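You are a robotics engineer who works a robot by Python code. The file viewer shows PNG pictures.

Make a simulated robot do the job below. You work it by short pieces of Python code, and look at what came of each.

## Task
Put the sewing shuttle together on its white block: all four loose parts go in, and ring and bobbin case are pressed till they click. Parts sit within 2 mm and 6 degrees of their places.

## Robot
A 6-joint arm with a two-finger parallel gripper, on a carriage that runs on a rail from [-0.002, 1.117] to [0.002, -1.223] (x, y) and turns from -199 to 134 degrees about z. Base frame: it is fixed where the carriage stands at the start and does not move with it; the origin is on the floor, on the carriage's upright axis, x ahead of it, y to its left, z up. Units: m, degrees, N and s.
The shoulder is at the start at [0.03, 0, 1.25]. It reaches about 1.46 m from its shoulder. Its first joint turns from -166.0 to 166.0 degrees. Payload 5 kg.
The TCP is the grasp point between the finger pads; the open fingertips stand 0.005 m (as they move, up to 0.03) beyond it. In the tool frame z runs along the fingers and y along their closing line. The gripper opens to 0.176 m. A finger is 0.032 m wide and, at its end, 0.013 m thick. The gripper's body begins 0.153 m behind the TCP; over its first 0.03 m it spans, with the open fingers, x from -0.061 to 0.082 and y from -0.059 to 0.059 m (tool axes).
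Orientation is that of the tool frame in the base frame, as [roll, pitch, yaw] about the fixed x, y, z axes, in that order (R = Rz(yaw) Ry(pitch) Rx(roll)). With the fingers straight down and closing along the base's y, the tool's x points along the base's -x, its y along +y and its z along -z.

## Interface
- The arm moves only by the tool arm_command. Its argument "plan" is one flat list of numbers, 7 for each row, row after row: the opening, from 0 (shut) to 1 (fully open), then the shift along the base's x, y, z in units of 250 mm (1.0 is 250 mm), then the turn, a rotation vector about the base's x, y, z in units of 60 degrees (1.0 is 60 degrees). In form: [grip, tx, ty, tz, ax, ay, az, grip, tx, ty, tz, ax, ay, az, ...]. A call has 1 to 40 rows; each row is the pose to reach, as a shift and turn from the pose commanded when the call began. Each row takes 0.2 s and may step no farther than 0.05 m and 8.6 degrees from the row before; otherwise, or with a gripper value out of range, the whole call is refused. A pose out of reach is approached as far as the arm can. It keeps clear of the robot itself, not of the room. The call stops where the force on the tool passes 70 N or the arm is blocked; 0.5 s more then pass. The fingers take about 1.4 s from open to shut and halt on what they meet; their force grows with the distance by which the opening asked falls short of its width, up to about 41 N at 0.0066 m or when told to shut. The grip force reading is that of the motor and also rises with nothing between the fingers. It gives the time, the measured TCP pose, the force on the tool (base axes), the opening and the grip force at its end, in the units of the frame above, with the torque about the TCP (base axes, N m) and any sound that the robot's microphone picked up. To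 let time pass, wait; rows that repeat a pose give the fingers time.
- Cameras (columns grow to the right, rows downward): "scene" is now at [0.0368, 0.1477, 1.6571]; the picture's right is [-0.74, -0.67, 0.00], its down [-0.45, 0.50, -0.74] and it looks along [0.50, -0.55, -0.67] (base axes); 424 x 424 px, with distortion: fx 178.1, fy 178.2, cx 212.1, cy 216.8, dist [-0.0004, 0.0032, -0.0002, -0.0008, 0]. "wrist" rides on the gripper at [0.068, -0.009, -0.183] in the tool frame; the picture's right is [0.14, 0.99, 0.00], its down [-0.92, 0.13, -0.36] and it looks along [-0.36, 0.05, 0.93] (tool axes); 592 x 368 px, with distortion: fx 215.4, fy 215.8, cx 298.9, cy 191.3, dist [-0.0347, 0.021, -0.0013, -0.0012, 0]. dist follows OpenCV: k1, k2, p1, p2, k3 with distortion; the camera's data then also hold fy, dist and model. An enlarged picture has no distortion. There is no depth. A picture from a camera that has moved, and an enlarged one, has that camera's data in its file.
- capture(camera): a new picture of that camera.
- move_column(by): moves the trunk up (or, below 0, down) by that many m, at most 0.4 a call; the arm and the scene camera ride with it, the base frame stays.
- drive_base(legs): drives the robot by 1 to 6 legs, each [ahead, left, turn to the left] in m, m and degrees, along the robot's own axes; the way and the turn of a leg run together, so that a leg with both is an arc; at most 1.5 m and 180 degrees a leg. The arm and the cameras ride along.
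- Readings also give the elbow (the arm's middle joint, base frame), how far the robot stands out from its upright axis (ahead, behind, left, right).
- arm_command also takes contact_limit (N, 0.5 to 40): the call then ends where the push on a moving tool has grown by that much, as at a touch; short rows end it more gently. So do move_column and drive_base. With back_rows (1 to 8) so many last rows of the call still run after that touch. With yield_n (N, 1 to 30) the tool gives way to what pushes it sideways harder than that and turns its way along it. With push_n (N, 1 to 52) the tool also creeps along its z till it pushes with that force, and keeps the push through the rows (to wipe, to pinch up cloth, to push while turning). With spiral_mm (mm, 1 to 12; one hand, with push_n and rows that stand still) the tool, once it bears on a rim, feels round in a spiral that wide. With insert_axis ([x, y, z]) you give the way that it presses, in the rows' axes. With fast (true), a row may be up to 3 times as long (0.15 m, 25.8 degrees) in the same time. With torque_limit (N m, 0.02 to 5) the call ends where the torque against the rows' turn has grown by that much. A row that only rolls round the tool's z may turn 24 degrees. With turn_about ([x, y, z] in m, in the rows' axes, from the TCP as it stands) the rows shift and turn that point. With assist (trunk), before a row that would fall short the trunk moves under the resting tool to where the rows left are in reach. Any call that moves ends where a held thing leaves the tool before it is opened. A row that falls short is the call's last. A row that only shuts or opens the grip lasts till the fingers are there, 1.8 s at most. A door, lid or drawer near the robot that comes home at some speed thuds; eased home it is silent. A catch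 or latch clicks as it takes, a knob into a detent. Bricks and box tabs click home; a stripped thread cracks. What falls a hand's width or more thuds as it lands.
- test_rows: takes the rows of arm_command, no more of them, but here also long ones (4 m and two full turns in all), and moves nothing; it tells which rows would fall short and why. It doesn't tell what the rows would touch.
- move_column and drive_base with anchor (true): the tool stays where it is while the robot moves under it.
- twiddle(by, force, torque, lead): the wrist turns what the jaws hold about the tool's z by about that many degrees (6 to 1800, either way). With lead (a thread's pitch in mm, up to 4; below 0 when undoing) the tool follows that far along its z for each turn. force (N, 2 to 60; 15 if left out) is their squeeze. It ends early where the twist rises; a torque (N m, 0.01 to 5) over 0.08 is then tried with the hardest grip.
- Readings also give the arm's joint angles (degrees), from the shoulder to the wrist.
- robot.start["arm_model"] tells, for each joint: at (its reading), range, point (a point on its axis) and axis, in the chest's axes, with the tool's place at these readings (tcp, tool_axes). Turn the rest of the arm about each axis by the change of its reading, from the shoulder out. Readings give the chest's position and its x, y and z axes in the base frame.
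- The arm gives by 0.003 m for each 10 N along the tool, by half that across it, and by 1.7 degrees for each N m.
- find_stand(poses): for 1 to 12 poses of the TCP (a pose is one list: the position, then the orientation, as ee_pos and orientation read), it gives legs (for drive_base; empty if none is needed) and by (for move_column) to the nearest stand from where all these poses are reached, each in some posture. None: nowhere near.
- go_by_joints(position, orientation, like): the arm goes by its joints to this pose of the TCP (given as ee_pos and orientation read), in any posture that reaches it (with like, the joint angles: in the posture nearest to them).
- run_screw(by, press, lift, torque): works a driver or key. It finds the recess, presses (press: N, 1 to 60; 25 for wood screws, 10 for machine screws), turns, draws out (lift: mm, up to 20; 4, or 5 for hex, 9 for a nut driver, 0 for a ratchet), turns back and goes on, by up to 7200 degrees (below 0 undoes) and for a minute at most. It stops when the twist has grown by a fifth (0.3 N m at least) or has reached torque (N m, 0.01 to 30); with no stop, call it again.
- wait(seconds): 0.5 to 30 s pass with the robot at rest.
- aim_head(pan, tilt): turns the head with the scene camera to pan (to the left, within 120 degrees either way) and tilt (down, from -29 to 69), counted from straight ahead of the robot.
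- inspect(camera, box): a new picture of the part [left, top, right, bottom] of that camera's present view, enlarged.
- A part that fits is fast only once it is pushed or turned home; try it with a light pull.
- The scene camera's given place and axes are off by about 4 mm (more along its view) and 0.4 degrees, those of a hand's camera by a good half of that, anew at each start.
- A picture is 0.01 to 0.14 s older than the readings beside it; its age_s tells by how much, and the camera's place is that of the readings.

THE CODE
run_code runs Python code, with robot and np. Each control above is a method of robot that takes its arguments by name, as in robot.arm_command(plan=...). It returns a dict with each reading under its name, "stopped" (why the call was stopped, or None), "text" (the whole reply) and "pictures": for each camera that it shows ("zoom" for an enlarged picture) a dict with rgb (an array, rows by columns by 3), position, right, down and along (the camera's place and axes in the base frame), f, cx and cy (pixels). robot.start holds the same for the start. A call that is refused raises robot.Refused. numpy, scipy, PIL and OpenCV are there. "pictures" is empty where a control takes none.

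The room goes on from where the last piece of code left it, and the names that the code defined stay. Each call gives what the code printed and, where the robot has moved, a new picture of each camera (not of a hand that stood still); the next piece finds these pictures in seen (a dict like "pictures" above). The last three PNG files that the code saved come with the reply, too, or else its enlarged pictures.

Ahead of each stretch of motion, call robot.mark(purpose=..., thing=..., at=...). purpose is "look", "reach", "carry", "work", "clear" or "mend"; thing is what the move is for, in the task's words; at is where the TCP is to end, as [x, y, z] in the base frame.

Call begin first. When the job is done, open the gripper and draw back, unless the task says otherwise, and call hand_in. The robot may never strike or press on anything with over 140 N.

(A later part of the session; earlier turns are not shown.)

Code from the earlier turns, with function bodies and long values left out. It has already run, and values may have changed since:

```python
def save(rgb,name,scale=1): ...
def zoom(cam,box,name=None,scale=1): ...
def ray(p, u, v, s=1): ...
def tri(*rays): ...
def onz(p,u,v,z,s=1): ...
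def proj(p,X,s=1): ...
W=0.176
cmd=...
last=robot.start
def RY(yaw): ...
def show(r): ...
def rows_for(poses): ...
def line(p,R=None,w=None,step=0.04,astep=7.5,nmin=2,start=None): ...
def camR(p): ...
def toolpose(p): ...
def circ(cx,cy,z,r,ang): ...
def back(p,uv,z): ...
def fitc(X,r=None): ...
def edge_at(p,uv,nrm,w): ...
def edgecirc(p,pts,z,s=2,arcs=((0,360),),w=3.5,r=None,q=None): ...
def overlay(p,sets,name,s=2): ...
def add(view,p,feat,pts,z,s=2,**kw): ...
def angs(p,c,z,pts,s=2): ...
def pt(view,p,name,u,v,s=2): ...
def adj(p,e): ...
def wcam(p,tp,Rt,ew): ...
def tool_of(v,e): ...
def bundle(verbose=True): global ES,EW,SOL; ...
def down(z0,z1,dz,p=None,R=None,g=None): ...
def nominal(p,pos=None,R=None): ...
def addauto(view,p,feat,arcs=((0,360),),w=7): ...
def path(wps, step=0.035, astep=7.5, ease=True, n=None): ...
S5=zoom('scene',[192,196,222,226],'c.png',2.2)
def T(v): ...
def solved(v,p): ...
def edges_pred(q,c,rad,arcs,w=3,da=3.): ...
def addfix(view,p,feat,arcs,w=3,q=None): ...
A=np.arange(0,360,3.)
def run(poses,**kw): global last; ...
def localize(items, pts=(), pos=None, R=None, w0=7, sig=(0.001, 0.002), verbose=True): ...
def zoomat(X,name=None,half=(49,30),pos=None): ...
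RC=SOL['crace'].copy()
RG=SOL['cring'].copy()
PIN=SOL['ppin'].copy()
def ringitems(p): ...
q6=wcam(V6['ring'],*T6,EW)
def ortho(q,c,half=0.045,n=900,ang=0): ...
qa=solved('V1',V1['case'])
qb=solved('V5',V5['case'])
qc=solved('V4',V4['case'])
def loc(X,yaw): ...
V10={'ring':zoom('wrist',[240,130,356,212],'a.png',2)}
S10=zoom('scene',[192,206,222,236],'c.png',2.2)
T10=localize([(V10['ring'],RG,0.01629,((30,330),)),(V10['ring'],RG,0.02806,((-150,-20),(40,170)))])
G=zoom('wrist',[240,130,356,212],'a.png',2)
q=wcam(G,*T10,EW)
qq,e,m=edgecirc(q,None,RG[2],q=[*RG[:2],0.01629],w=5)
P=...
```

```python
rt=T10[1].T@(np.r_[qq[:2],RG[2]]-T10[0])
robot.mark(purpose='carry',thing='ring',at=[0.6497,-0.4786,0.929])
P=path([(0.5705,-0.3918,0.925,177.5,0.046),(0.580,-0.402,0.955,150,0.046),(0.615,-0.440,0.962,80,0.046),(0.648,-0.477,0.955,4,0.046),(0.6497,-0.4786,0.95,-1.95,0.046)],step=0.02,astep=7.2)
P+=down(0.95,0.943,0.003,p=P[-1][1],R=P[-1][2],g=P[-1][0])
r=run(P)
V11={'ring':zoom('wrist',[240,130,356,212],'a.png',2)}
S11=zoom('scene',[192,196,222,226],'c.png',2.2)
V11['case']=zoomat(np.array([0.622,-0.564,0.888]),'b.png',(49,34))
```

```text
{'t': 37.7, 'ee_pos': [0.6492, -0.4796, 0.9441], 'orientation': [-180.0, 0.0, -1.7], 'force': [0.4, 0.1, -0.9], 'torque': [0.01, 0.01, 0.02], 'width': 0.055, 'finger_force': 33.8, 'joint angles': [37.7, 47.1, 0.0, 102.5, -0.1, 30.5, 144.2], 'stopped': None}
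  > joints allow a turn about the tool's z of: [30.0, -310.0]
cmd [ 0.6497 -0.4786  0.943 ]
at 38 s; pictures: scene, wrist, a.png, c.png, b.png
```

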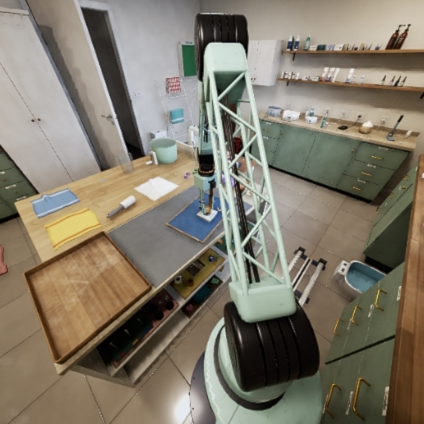

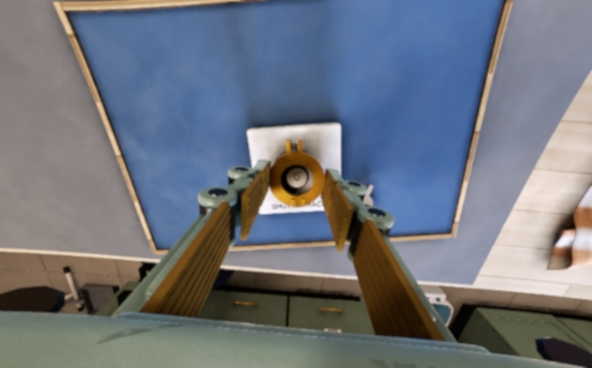

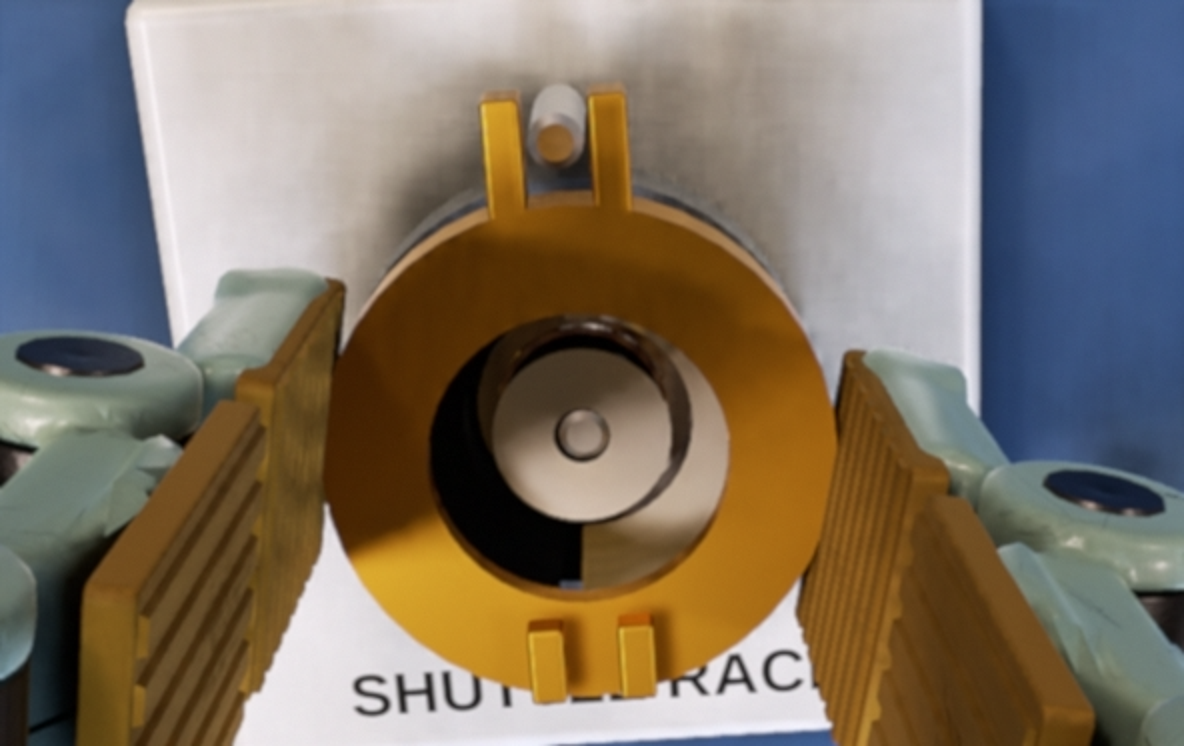

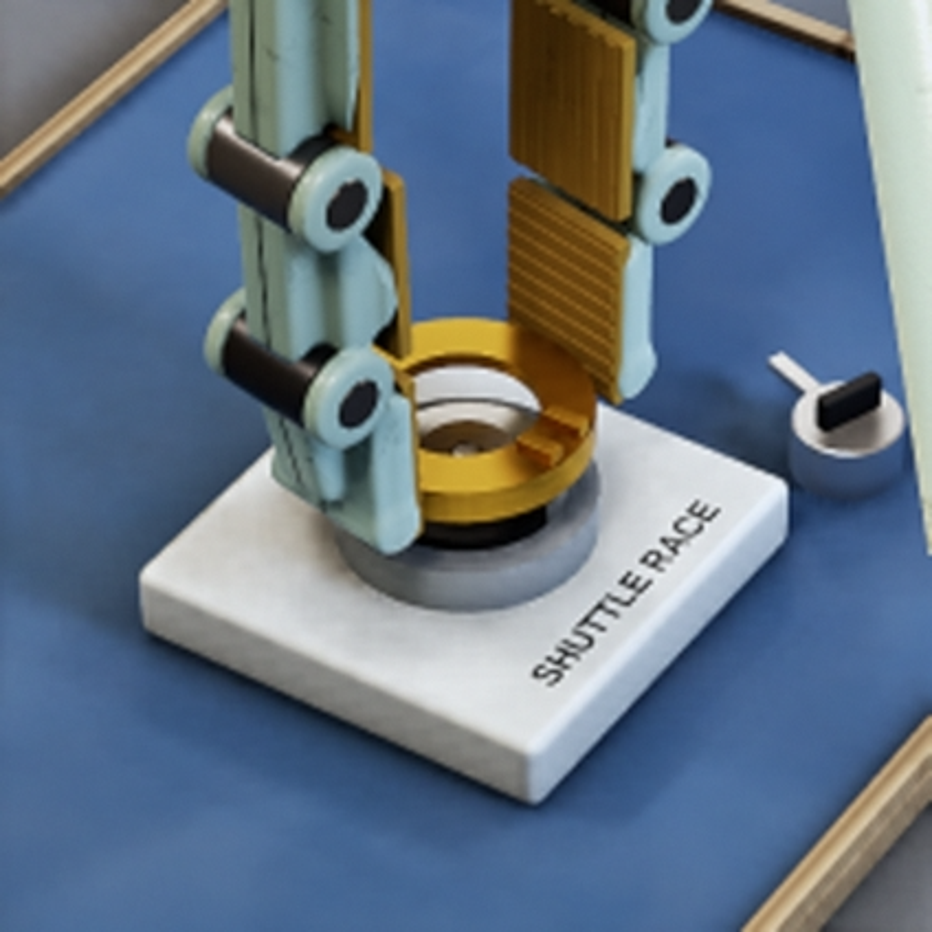

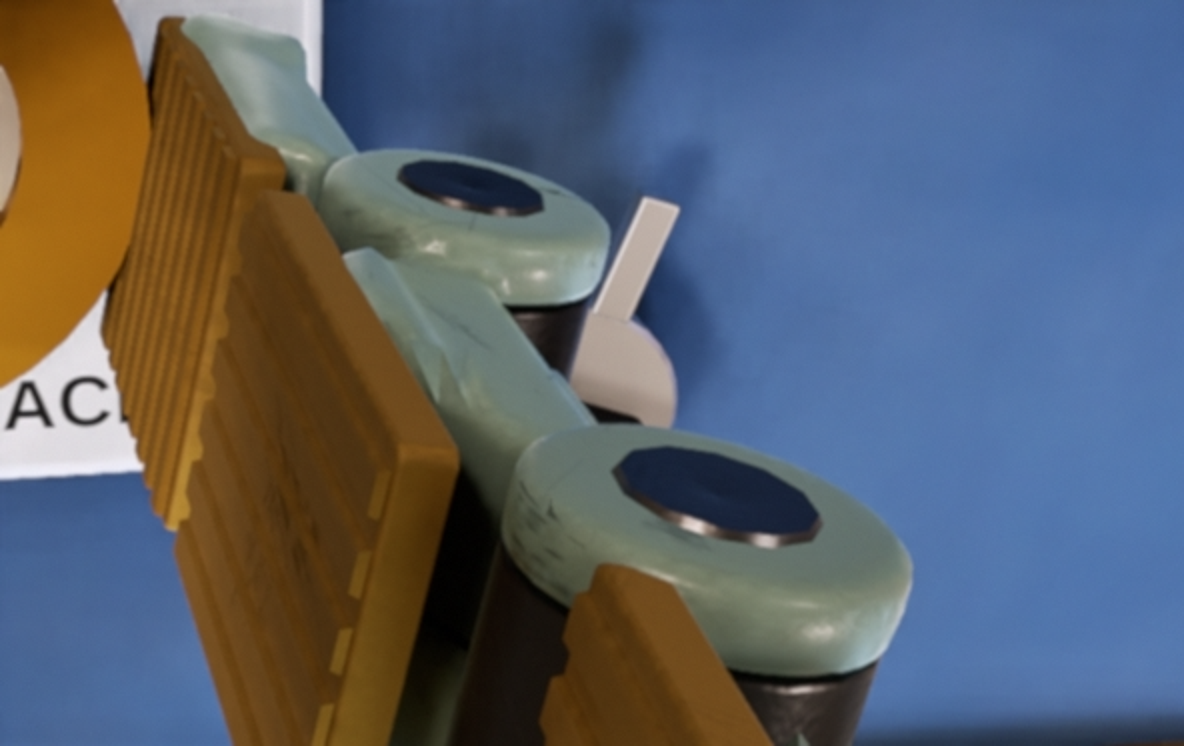

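```python
HT=np.array([0.6431,-0.5684,0.8874])
q=nominal(V11['ring'])
print('pin',(onz(q,554,143,PIN[2],2)-PIN)*1e3,'horn',(onz(nominal(V11['case']),661,202,HT[2],2)-HT)*1e3)
bq,e,m=edgecirc(q,[(583,348),(492,435),(583,521),(673,435)],0.9112); print('bobbin',(bq[:2]-RC[:2])*1e3,bq[2],m)
rq,e2,m=edgecirc(q,[(578,315),(429,455),(580,600),(729,455)],cmd['p'][2]-rt[2]); print('ring',(rq[:2]-RC[:2])*1e3,rq[2],m)
angs(q,rq[:2],cmd['p'][2]-rt[2]+0.001,[(520,98),(588,94)])
angs(q,bq[:2],PIN[2],[(554,143)])
qs=adj(S11,ES)
print('stud tri',tri(ray(q,582,435,2),ray(adj(S10,ES),467,141,2.2)))
overlay(S11,[proj(qs,circ(*RC,0.028,A)),proj(qs,circ(RC[0],RC[1],cmd['p'][2]-rt[2],0.028,A))],'c.png',2.2)
overlay(V11['ring'],[proj(q,circ(*RC,0.028,A)),proj(q,circ(*RC,0.0213,A)),e,e2],'a.png')
```

```text
pin [-1.1194  0.1283  0.    ] horn [-1.1271  0.3827  0.    ]
bobbin [-1.1363 -0.3384] 0.010322966053141416 0.024369674196028646
ring [ 0.0434 -0.0324] 0.016351020875559105 0.04302377173083169
(520, 98) 14.51 39.18
(588, 94) 4.48 39.17
(554, 143) 10.78 33.9
stud tri (array([ 0.6502, -0.4788,  0.9126]), [0.0002, 0.0002])
at 38 s; pictures: c.png, a.png
```

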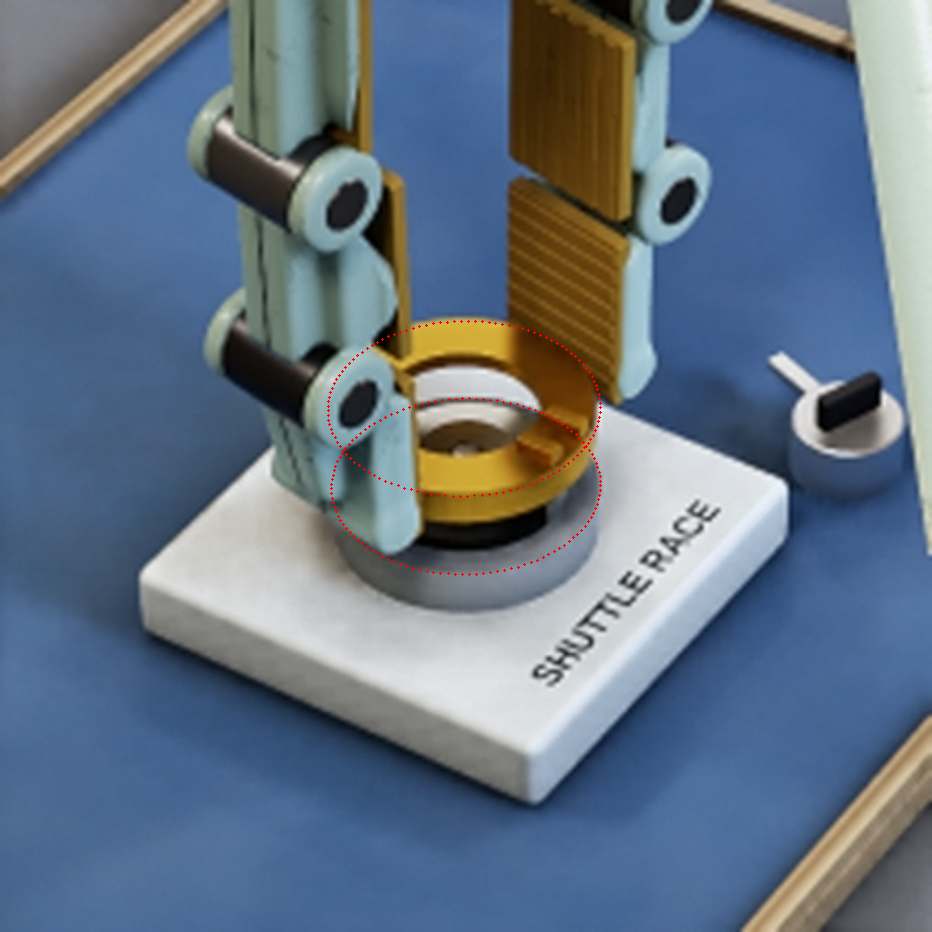

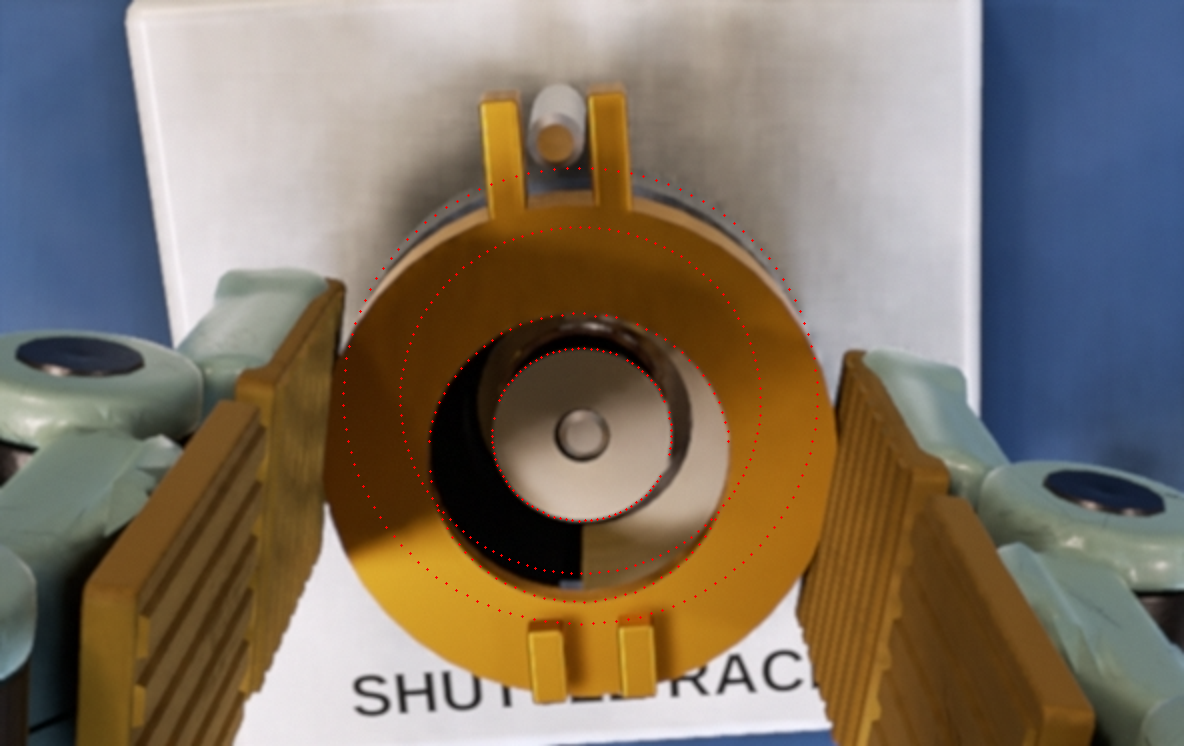

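```python
p=np.array([0.6487,-0.4786,0.9415]); R_=RY(-1.55)
P=[(cmd['g'],p,R_)]+down(0.9415,0.9345,0.002,p=p,R=R_)+down(0.9345,0.928,0.001,p=p,R=R_)
r=run(P,contact_limit=5)
V12={'ring':zoom('wrist',[240,130,356,212],'a.png',2)}
S12=zoom('scene',[192,196,222,226],'c.png',2.2)
```

```text
{'t': 40.6, 'ee_pos': [0.6489, -0.4792, 0.9319], 'orientation': [179.9, 0.1, -1.3], 'force': [0.6, 0.7, -1.9], 'torque': [0.0, 0.01, 0.02], 'width': 0.055, 'finger_force': 33.9, 'joint angles': [37.8, 47.9, 0.0, 102.7, -0.1, 29.3, 143.6], 'stopped': "stopped in row 12: the force on the tool changed by as much as was asked; the commanded pose now lies on the row's line, as far along as the tool got"}
  > joints allow a turn about the tool's z of: [30.0, -310.0]
  > heard: snap
  > stopped in row 12: the force on the tool changed by as much as was asked; the commanded pose now lies on the row's line, as far along as the tool got
cmd [ 0.6487 -0.4786  0.9285]
at 41 s; pictures: scene, wrist, a.png, c.png
```

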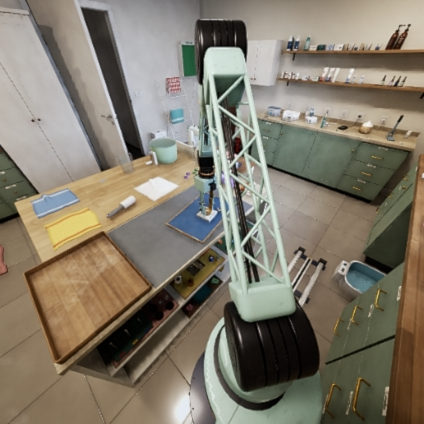

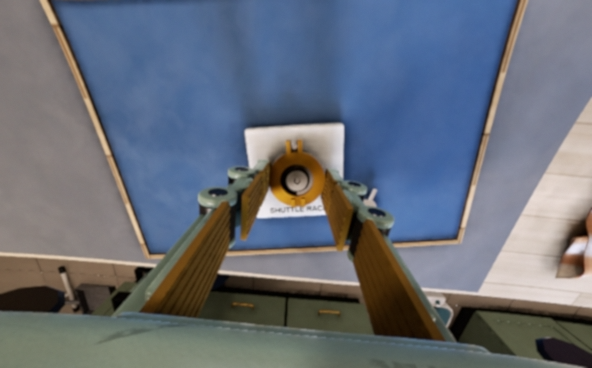

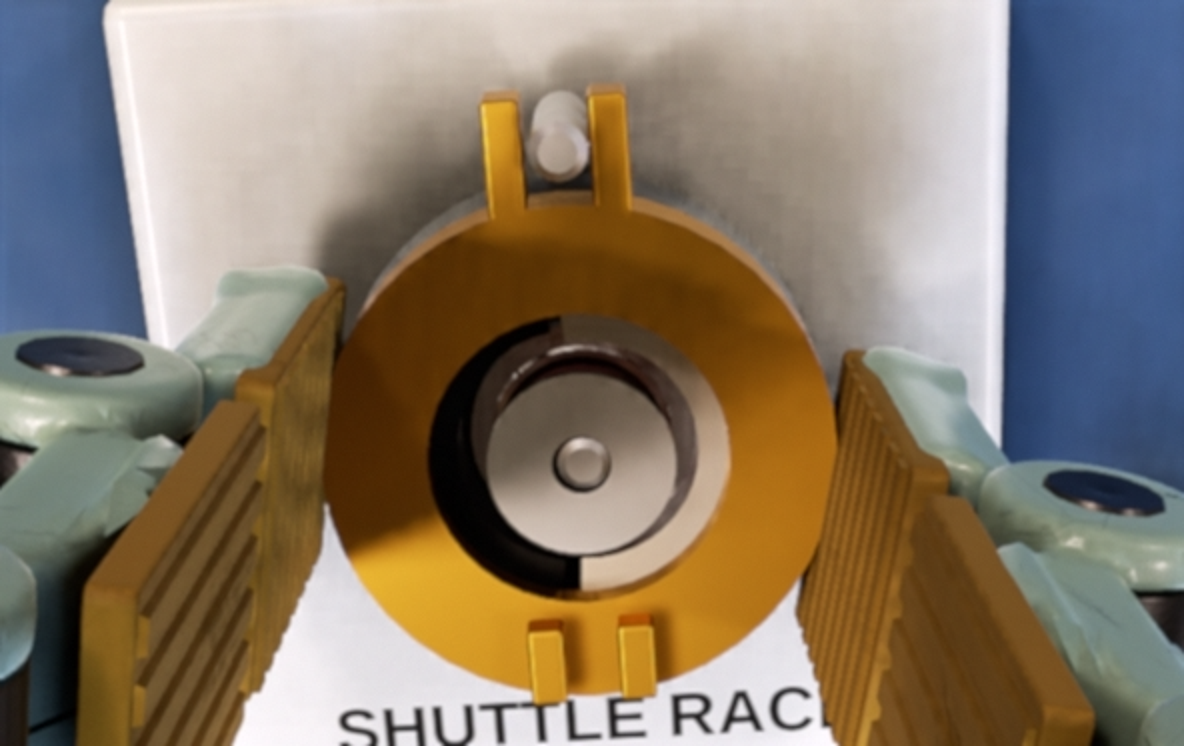

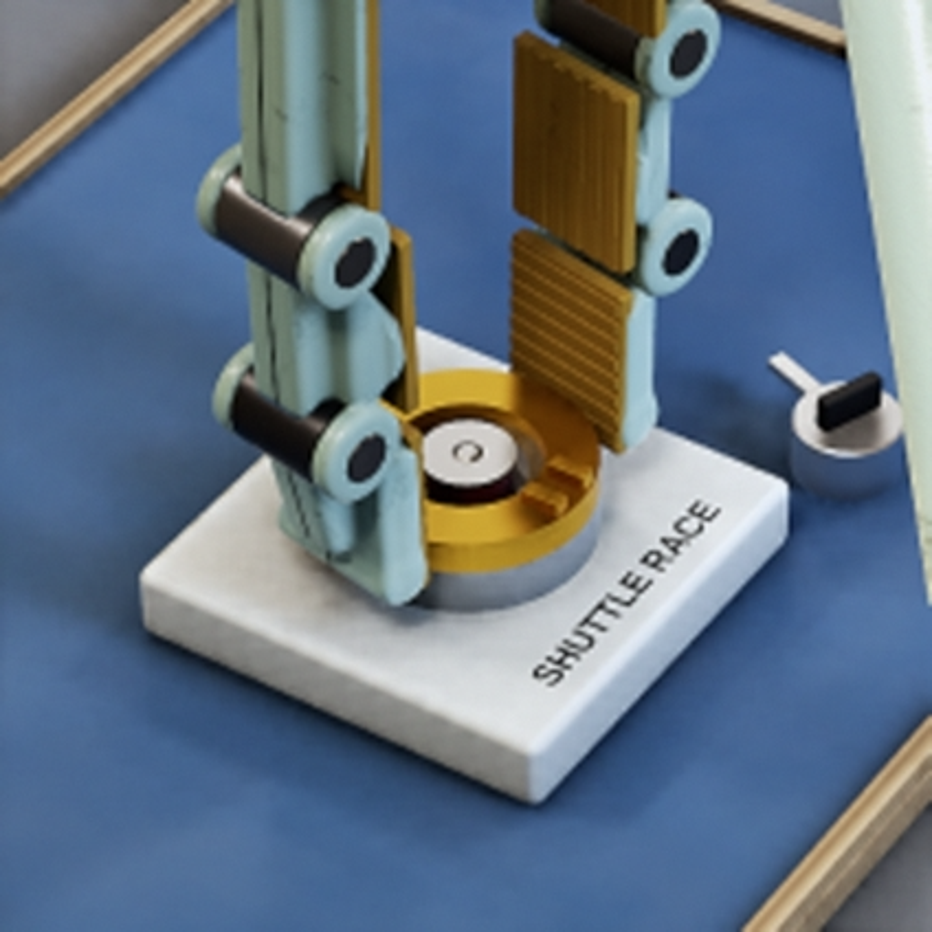

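```python
print(last['text'])
def ringscene(S,z0):
    qs=adj(S,ES)
    qq,e,m=edgecirc(qs,None,z0,q=[RC[0],RC[1],0.01629],arcs=((-110,-10),(110,170)),w=5,r=0.01629)
    o=qs['position'];X=np.r_[qq[:2],z0]
    Y,err=tri((o,(X-o)/np.linalg.norm(X-o)),(RC,np.array([0,0,1.]))); print('ring top on axis',Y,err,m)
    return qs,e
qs,e=ringscene(S12,0.9115)
overlay(S12,[proj(qs,circ(*RC,0.028,A)),e],'c.png',2.2)
z=zoom('scene',[201,206,213,218],'b.png',2.2)
```

```text
t: 40.6
ee_pos: [0.6489, -0.4792, 0.9319]
orientation: [179.9, 0.1, -1.3]
force: [0.6, 0.7, -1.9]
torque: [0.0, 0.01, 0.02]
width: 0.055
finger_force: 33.9
joint angles: [37.8, 47.9, 0.0, 102.7, -0.1, 29.3, 143.6]
elbow: [0.4356, -0.3158, 1.6543]
joints allow a turn about the tool's z of: [30.0, -310.0]
trunk travel left (down, up): [-0.217, 0.133]
robot x, y, heading: [-0.0021, -0.0008, 0.2]
stands out: [0.738, 0.247, 1.348, 1.453]
chest position: [0.0005, 0.0001, 1.2502]
chest axes: [[1.0, 0.0, -0.0001], [0.0, 1.0, 0.0], [0.0001, 0.0, 1.0]]
head pan, tilt: [-47.7, 42.3]
heard: snap
stopped in row 12: the force on the tool changed by as much as was asked; the commanded pose now lies on the row's line, as far along as the tool got
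ring top on axis [ 0.6506 -0.4787  0.9113] [0.0001, 0.0001] 0.06791407105648933
at 41 s; pictures: c.png, b.png
```

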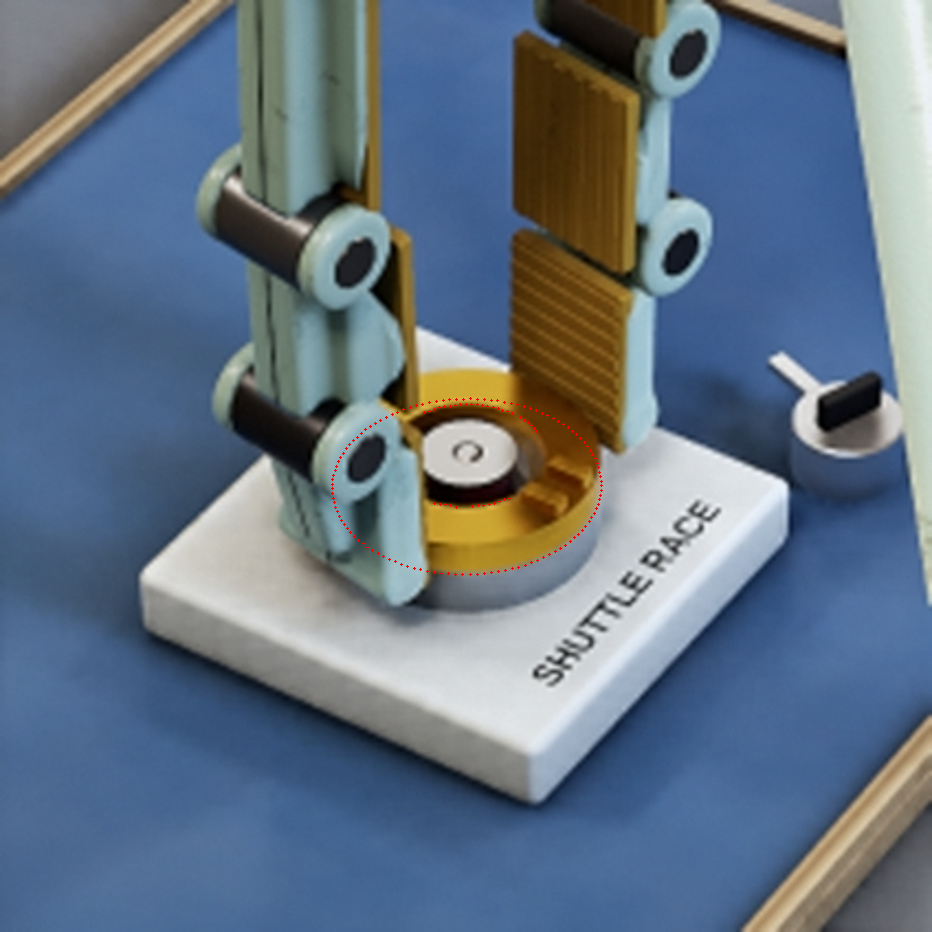

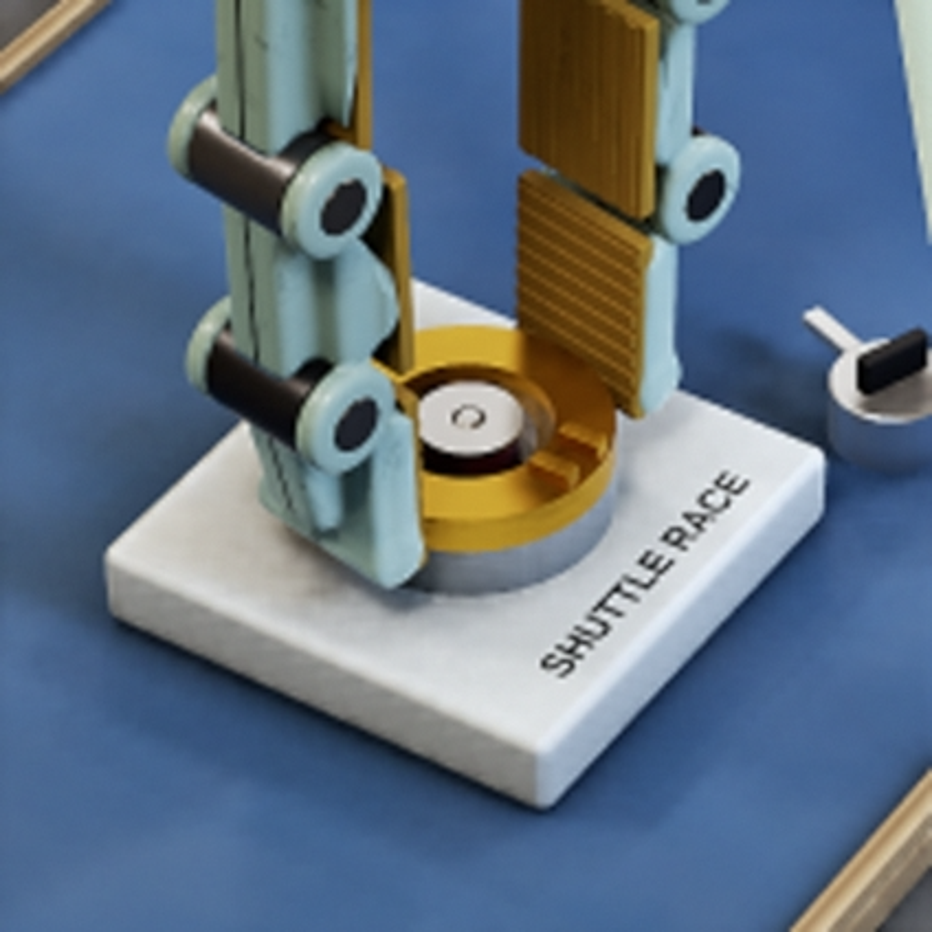

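```python
cmd['p'][2]=0.9305
robot.mark(purpose='work',thing='ring',at=[0.6487,-0.4786,0.926])
P=down(0.9305,0.926,0.0015); P+=[P[-1]]*2
r=run(P)
S13=zoom('scene',[192,196,222,226],'a.png',2.2); ringscene(S13,0.9105)
```

```text
{'t': 41.7, 'ee_pos': [0.6489, -0.4792, 0.9318], 'orientation': [179.9, 0.1, -1.3], 'force': [-0.9, 0.1, 9.7], 'torque': [0.05, 0.04, 0.0], 'width': 0.055, 'finger_force': 33.9, 'joint angles': [37.8, 48.0, 0.0, 102.6, -0.1, 29.4, 143.6], 'stopped': None}
  > mean force: [-0.87, 1.4, 10.16]
  > joints allow a turn about the tool's z of: [30.0, -310.0]
cmd [ 0.6487 -0.4786  0.926 ]
ring top on axis [ 0.6506 -0.4787  0.9112] [0.0001, 0.0001] 0.08194220894041336
at 42 s; pictures: scene, wrist, a.png
```

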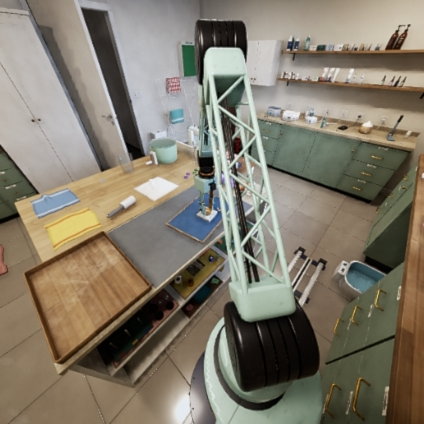

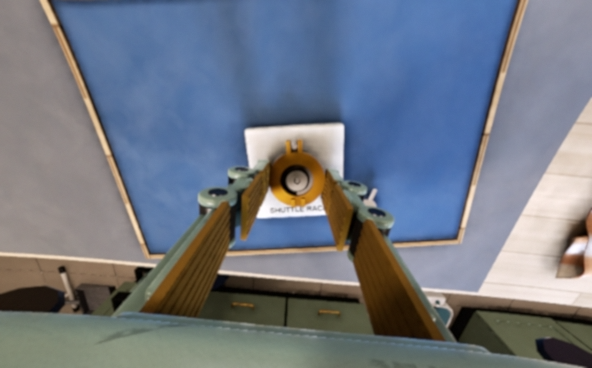

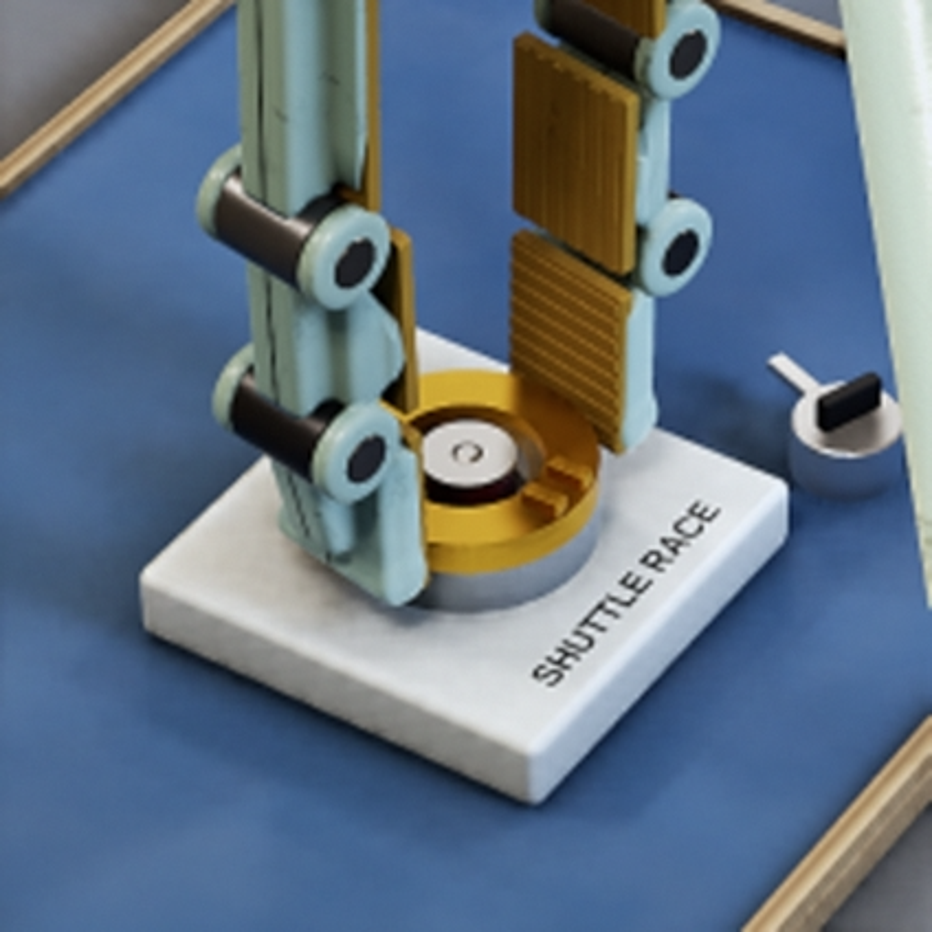

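```python
P=down(0.926,0.931,0.002); P+=[P[-1]]*2
r=run(P)
S14=zoom('scene',[192,196,222,226]); ringscene(S14,0.9105)
# bobbin case geometry
qs=adj(S5,ES)
for z in (0.887,0.888,0.889,0.890):
    o=[]
    for qv,pts in [(qa,[(585,160),(461,300),(600,468),(727,330)]),(qb,[(590,174),(453,310),(610,469),(737,340)]),(qc,[(570,44),(428,210),(590,418),(737,250)])]:
        o.append(edgecirc(qv,pts,z,arcs=((20,340),))[0]*1e3)
    print(z,np.round(o,2).tolist())
print('latch top',tri(ray(qa,577,290,2),ray(qb,564,326,2),ray(qc,561,186,2),ray(qs,848,385,2.2)))
print('latch foot',tri(ray(qa,668,360,2),ray(qb,673,368,2),ray(qc,667,285,2),ray(qs,822,429,2.2)))
```

```text
{'t': 42.8, 'ee_pos': [0.6489, -0.4792, 0.9319], 'orientation': [-180.0, 0.1, -1.3], 'force': [0.9, -0.4, -3.3], 'torque': [0.01, -0.04, 0.0], 'width': 0.055, 'finger_force': 33.8, 'joint angles': [37.8, 47.9, 0.0, 102.7, -0.1, 29.3, 143.6], 'stopped': None}
  > mean force: [0.28, 0.14, -2.87]
  > joints allow a turn about the tool's z of: [30.0, -310.0]
cmd [ 0.6487 -0.4786  0.931 ]
ring top on axis [ 0.6506 -0.4787  0.9113] [0.0001, 0.0001] 0.09915248163800024
0.887 [[617.93, -563.54, 12.15], [617.52, -563.65, 12.34], [617.95, -563.45, 12.15]]
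0.888 [[618.08, -563.31, 12.1], [617.39, -563.37, 12.29], [618.2, -563.19, 12.1]]
0.889 [[618.23, -563.09, 12.06], [617.25, -563.09, 12.24], [618.46, -562.94, 12.05]]
0.89 [[618.38, -562.86, 12.02], [617.11, -562.81, 12.19], [618.72, -562.68, 12.0]]
latch top (array([ 0.6177, -0.5632,  0.8968]), [0.0, 0.0005, 0.0002, 0.0004])
latch foot (array([ 0.6191, -0.5559,  0.8882]), [0.0001, 0.0002, 0.0002, 0.0001])
at 43 s; pictures: scene, wrist, 098_zoom.png
```

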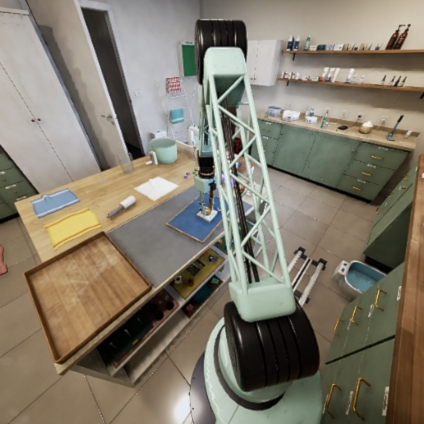

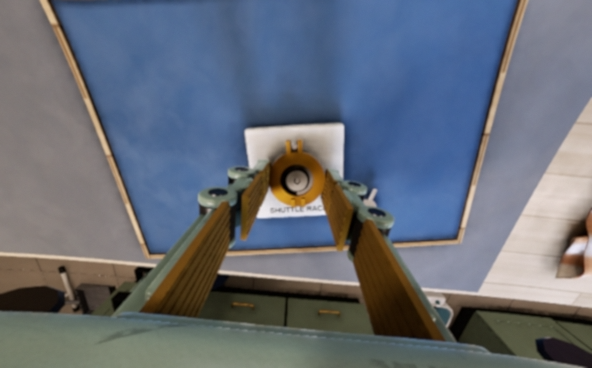

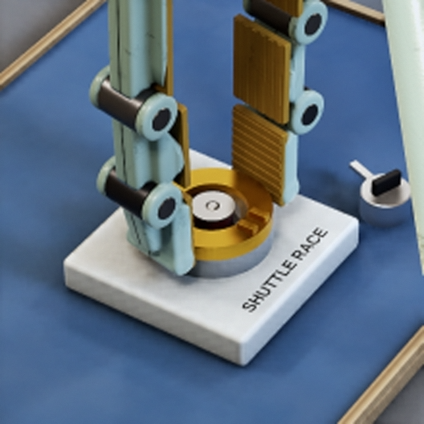

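```python
robot.mark(purpose='clear',thing='ring',at=[0.6487,-0.4786,0.95])
r=run([(0.065/W,np.array([0.6487,-0.4786,0.9302]),cmd['R'])]*3)
V15={'ring':zoom('wrist',[240,130,356,212],'b.png',2)}; V15['pose']=(cmd['p'].copy(),cmd['R'])
assert r['width']>0.06
robot.mark(purpose='reach',thing='bobbin case',at=[0.6174,-0.5633,0.913])
P=path([(0.6487,-0.4786,0.948,-1.55,0.065),(0.637,-0.510,0.958,30,0.042),(0.6195,-0.558,0.944,73,0.018),(0.6174,-0.5633,0.93,78.6,0.016),(0.6174,-0.5633,0.919,78.6,0.016)],step=0.018,astep=7)
P+=down(0.919,0.913,0.003,p=P[-1][1],R=P[-1][2],g=P[-1][0])
r=run(P)
V16={'case':zoom('wrist',[246,146,344,206],'a.png',2)}
S16=zoom('scene',[196,196,226,226],'c.png',2.2)
```

```text
{'t': 43.8, 'ee_pos': [0.6489, -0.4792, 0.9319], 'orientation': [-180.0, 0.1, -1.3], 'force': [0.0, 0.1, -0.3], 'torque': [-0.03, -0.02, 0.02], 'width': 0.0653, 'finger_force': 0.0, 'joint angles': [37.8, 48.0, 0.0, 102.7, -0.1, 29.4, 143.6], 'stopped': None}
  > mean force: [0.26, -0.21, -0.5]
  > joints allow a turn about the tool's z of: [30.0, -310.0]
cmd [ 0.6487 -0.4786  0.9302]
{'t': 48.1, 'ee_pos': [0.6179, -0.5645, 0.9145], 'orientation': [-179.8, 0.0, 78.8], 'force': [0.2, -0.5, 0.2], 'torque': [0.0, 0.02, 0.0], 'width': 0.0157, 'finger_force': 0.1, 'joint angles': [43.8, 50.9, 0.0, 97.8, -0.1, 31.5, 57.5], 'stopped': None}
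  > joints allow a turn about the tool's z of: [110.0, -230.0]
cmd [ 0.6174 -0.5633  0.913 ]
at 48 s; pictures: scene, wrist, b.png, a.png, c.png
```

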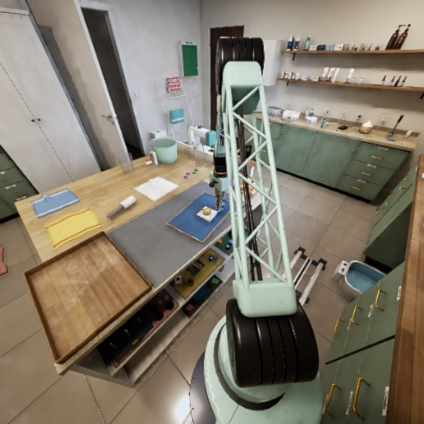

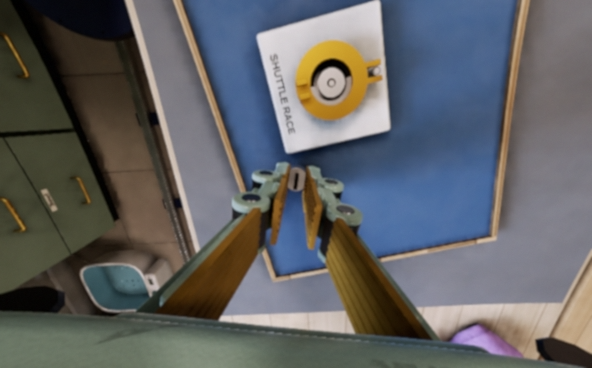

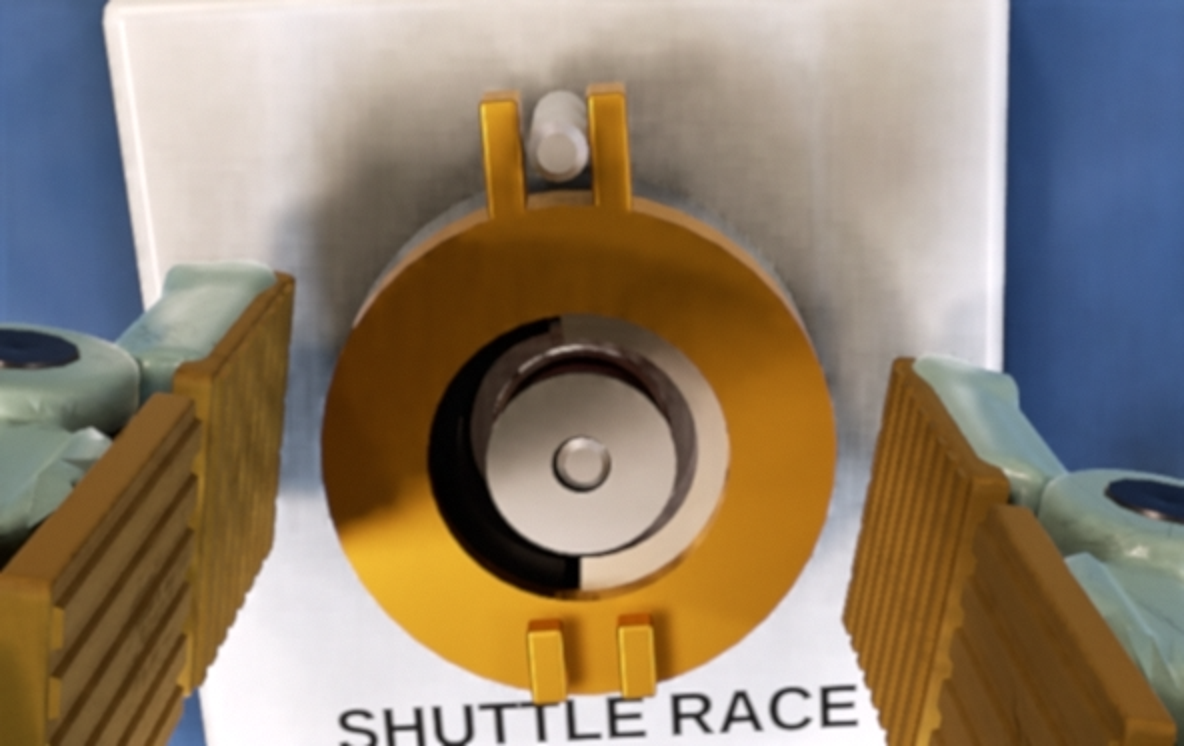

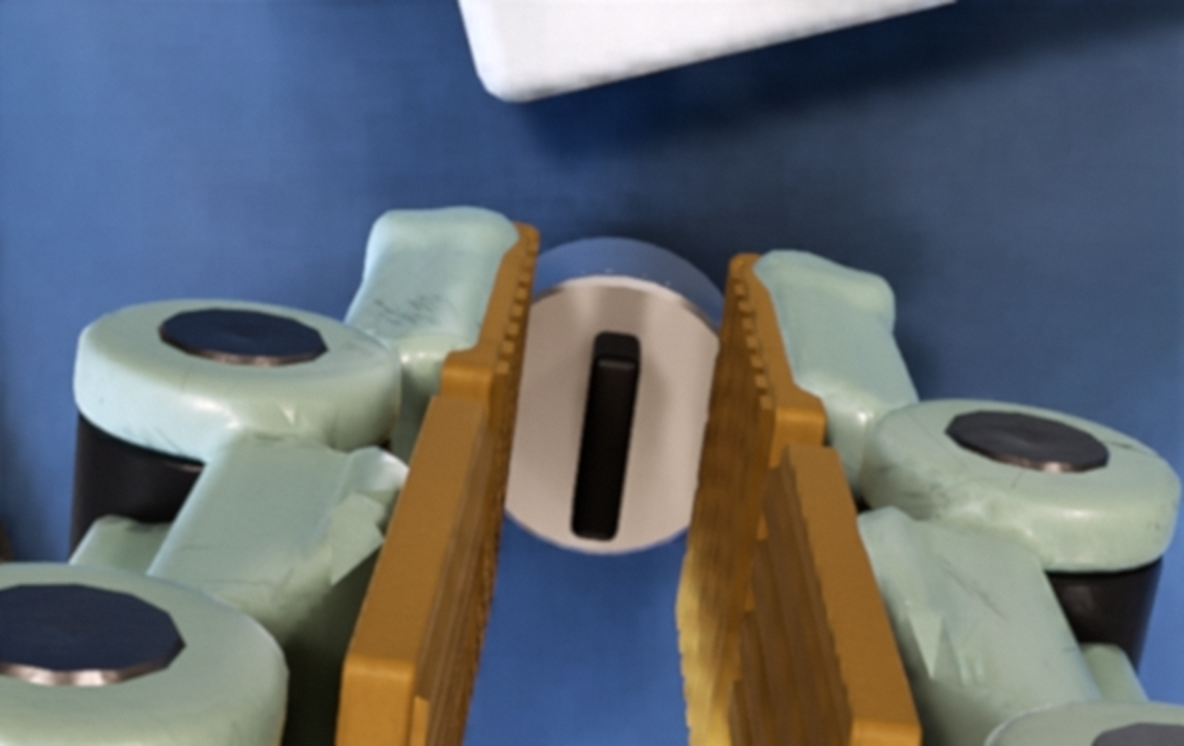

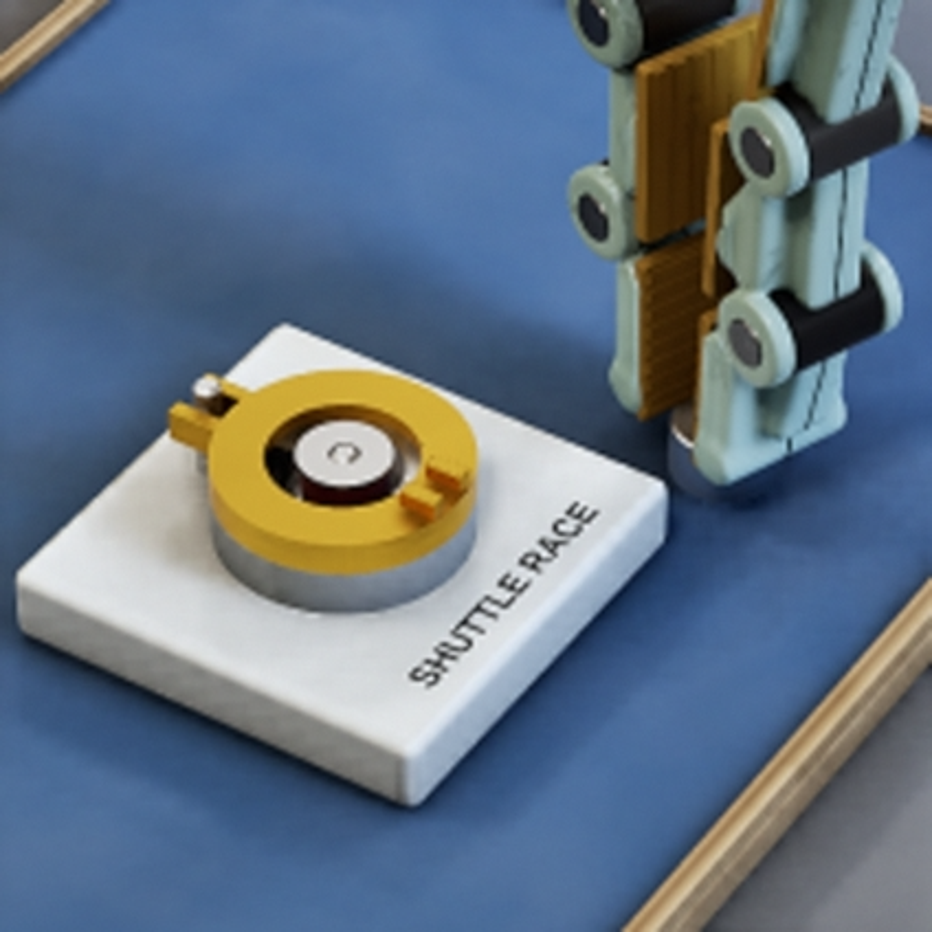

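```python
RN=np.array([RC[0],RC[1],0.9108])
V16['ring']=zoomat(RN,'b.png',(60,48))
T16=localize([(V16['ring'],RN,0.01629,((-150,160),)),(V16['ring'],RN,0.02806,((-140,-10),(35,165)))])
q=wcam(V16['ring'],*T16,EW)
bq,e,m=edgecirc(q,None,0.9115,q=[RC[0],RC[1],0.0103],w=5); print('bobbin',(bq[:2]-RC[:2])*1e3,bq[2],m)
save(ortho(q,RN,ang=10),'c.png')
qv=wcam(V16['case'],*T16,EW)
cq,e,m=edgecirc(qv,[(612,275),(540,295),(700,310),(610,556),(510,520)],0.8877,arcs=((50,105),(230,290)),r=0.01215); print('case',cq,m)
CS=np.r_[cq[:2],0.8882]; print('case in tool',T16[1].T@(CS-T16[0])*1e3)
for z in (0.874,0.875): print(z,np.linalg.norm(onz(qv,612,237,z,2)[:2]-CS[:2]))
L1=onz(qv,619,361,0.8962,2);L2=onz(qv,594,540,0.8962,2); print('latch',T16[1].T@(L1-T16[0])*1e3,T16[1].T@(L2-T16[0])*1e3)
r=run([(0,cmd['p'].copy(),cmd['R'])])
G=zoom('wrist',[246,146,344,206],'a.png',2)
```

```text
pose err mm/mrad [ 0.49  0.09  0.87  0.93  0.25 -0.15] rms 0.83 [104, 88]
bobbin [-0.1668 -0.3151] 0.01033194893960234 0.037075778471931144
case [ 0.6176 -0.5635  0.0121] 0.07920800650429959
case in tool [-0.3314 -0.184  25.6733]
0.874 0.012046804467303171
0.875 0.01229619507701593
latch [ 7.1518 -0.1624 17.6797] [-8.337  -0.1061 17.6663]
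{'t': 48.9, 'ee_pos': [0.6179, -0.5645, 0.9146], 'orientation': [-179.8, 0.0, 78.8], 'force': [0.4, -0.6, -0.2], 'torque': [-0.01, -0.01, -0.02], 'width': 0.0038, 'finger_force': 36.9, 'joint angles': [43.8, 50.9, 0.0, 97.8, -0.2, 31.5, 57.5], 'stopped': None}
  > mean force: [-0.06, -0.3, 0.27]
  > joints allow a turn about the tool's z of: [110.0, -230.0]
cmd [ 0.6174 -0.5633  0.913 ]
at 49 s; pictures: scene, wrist, b.png, c.png, a.png
```

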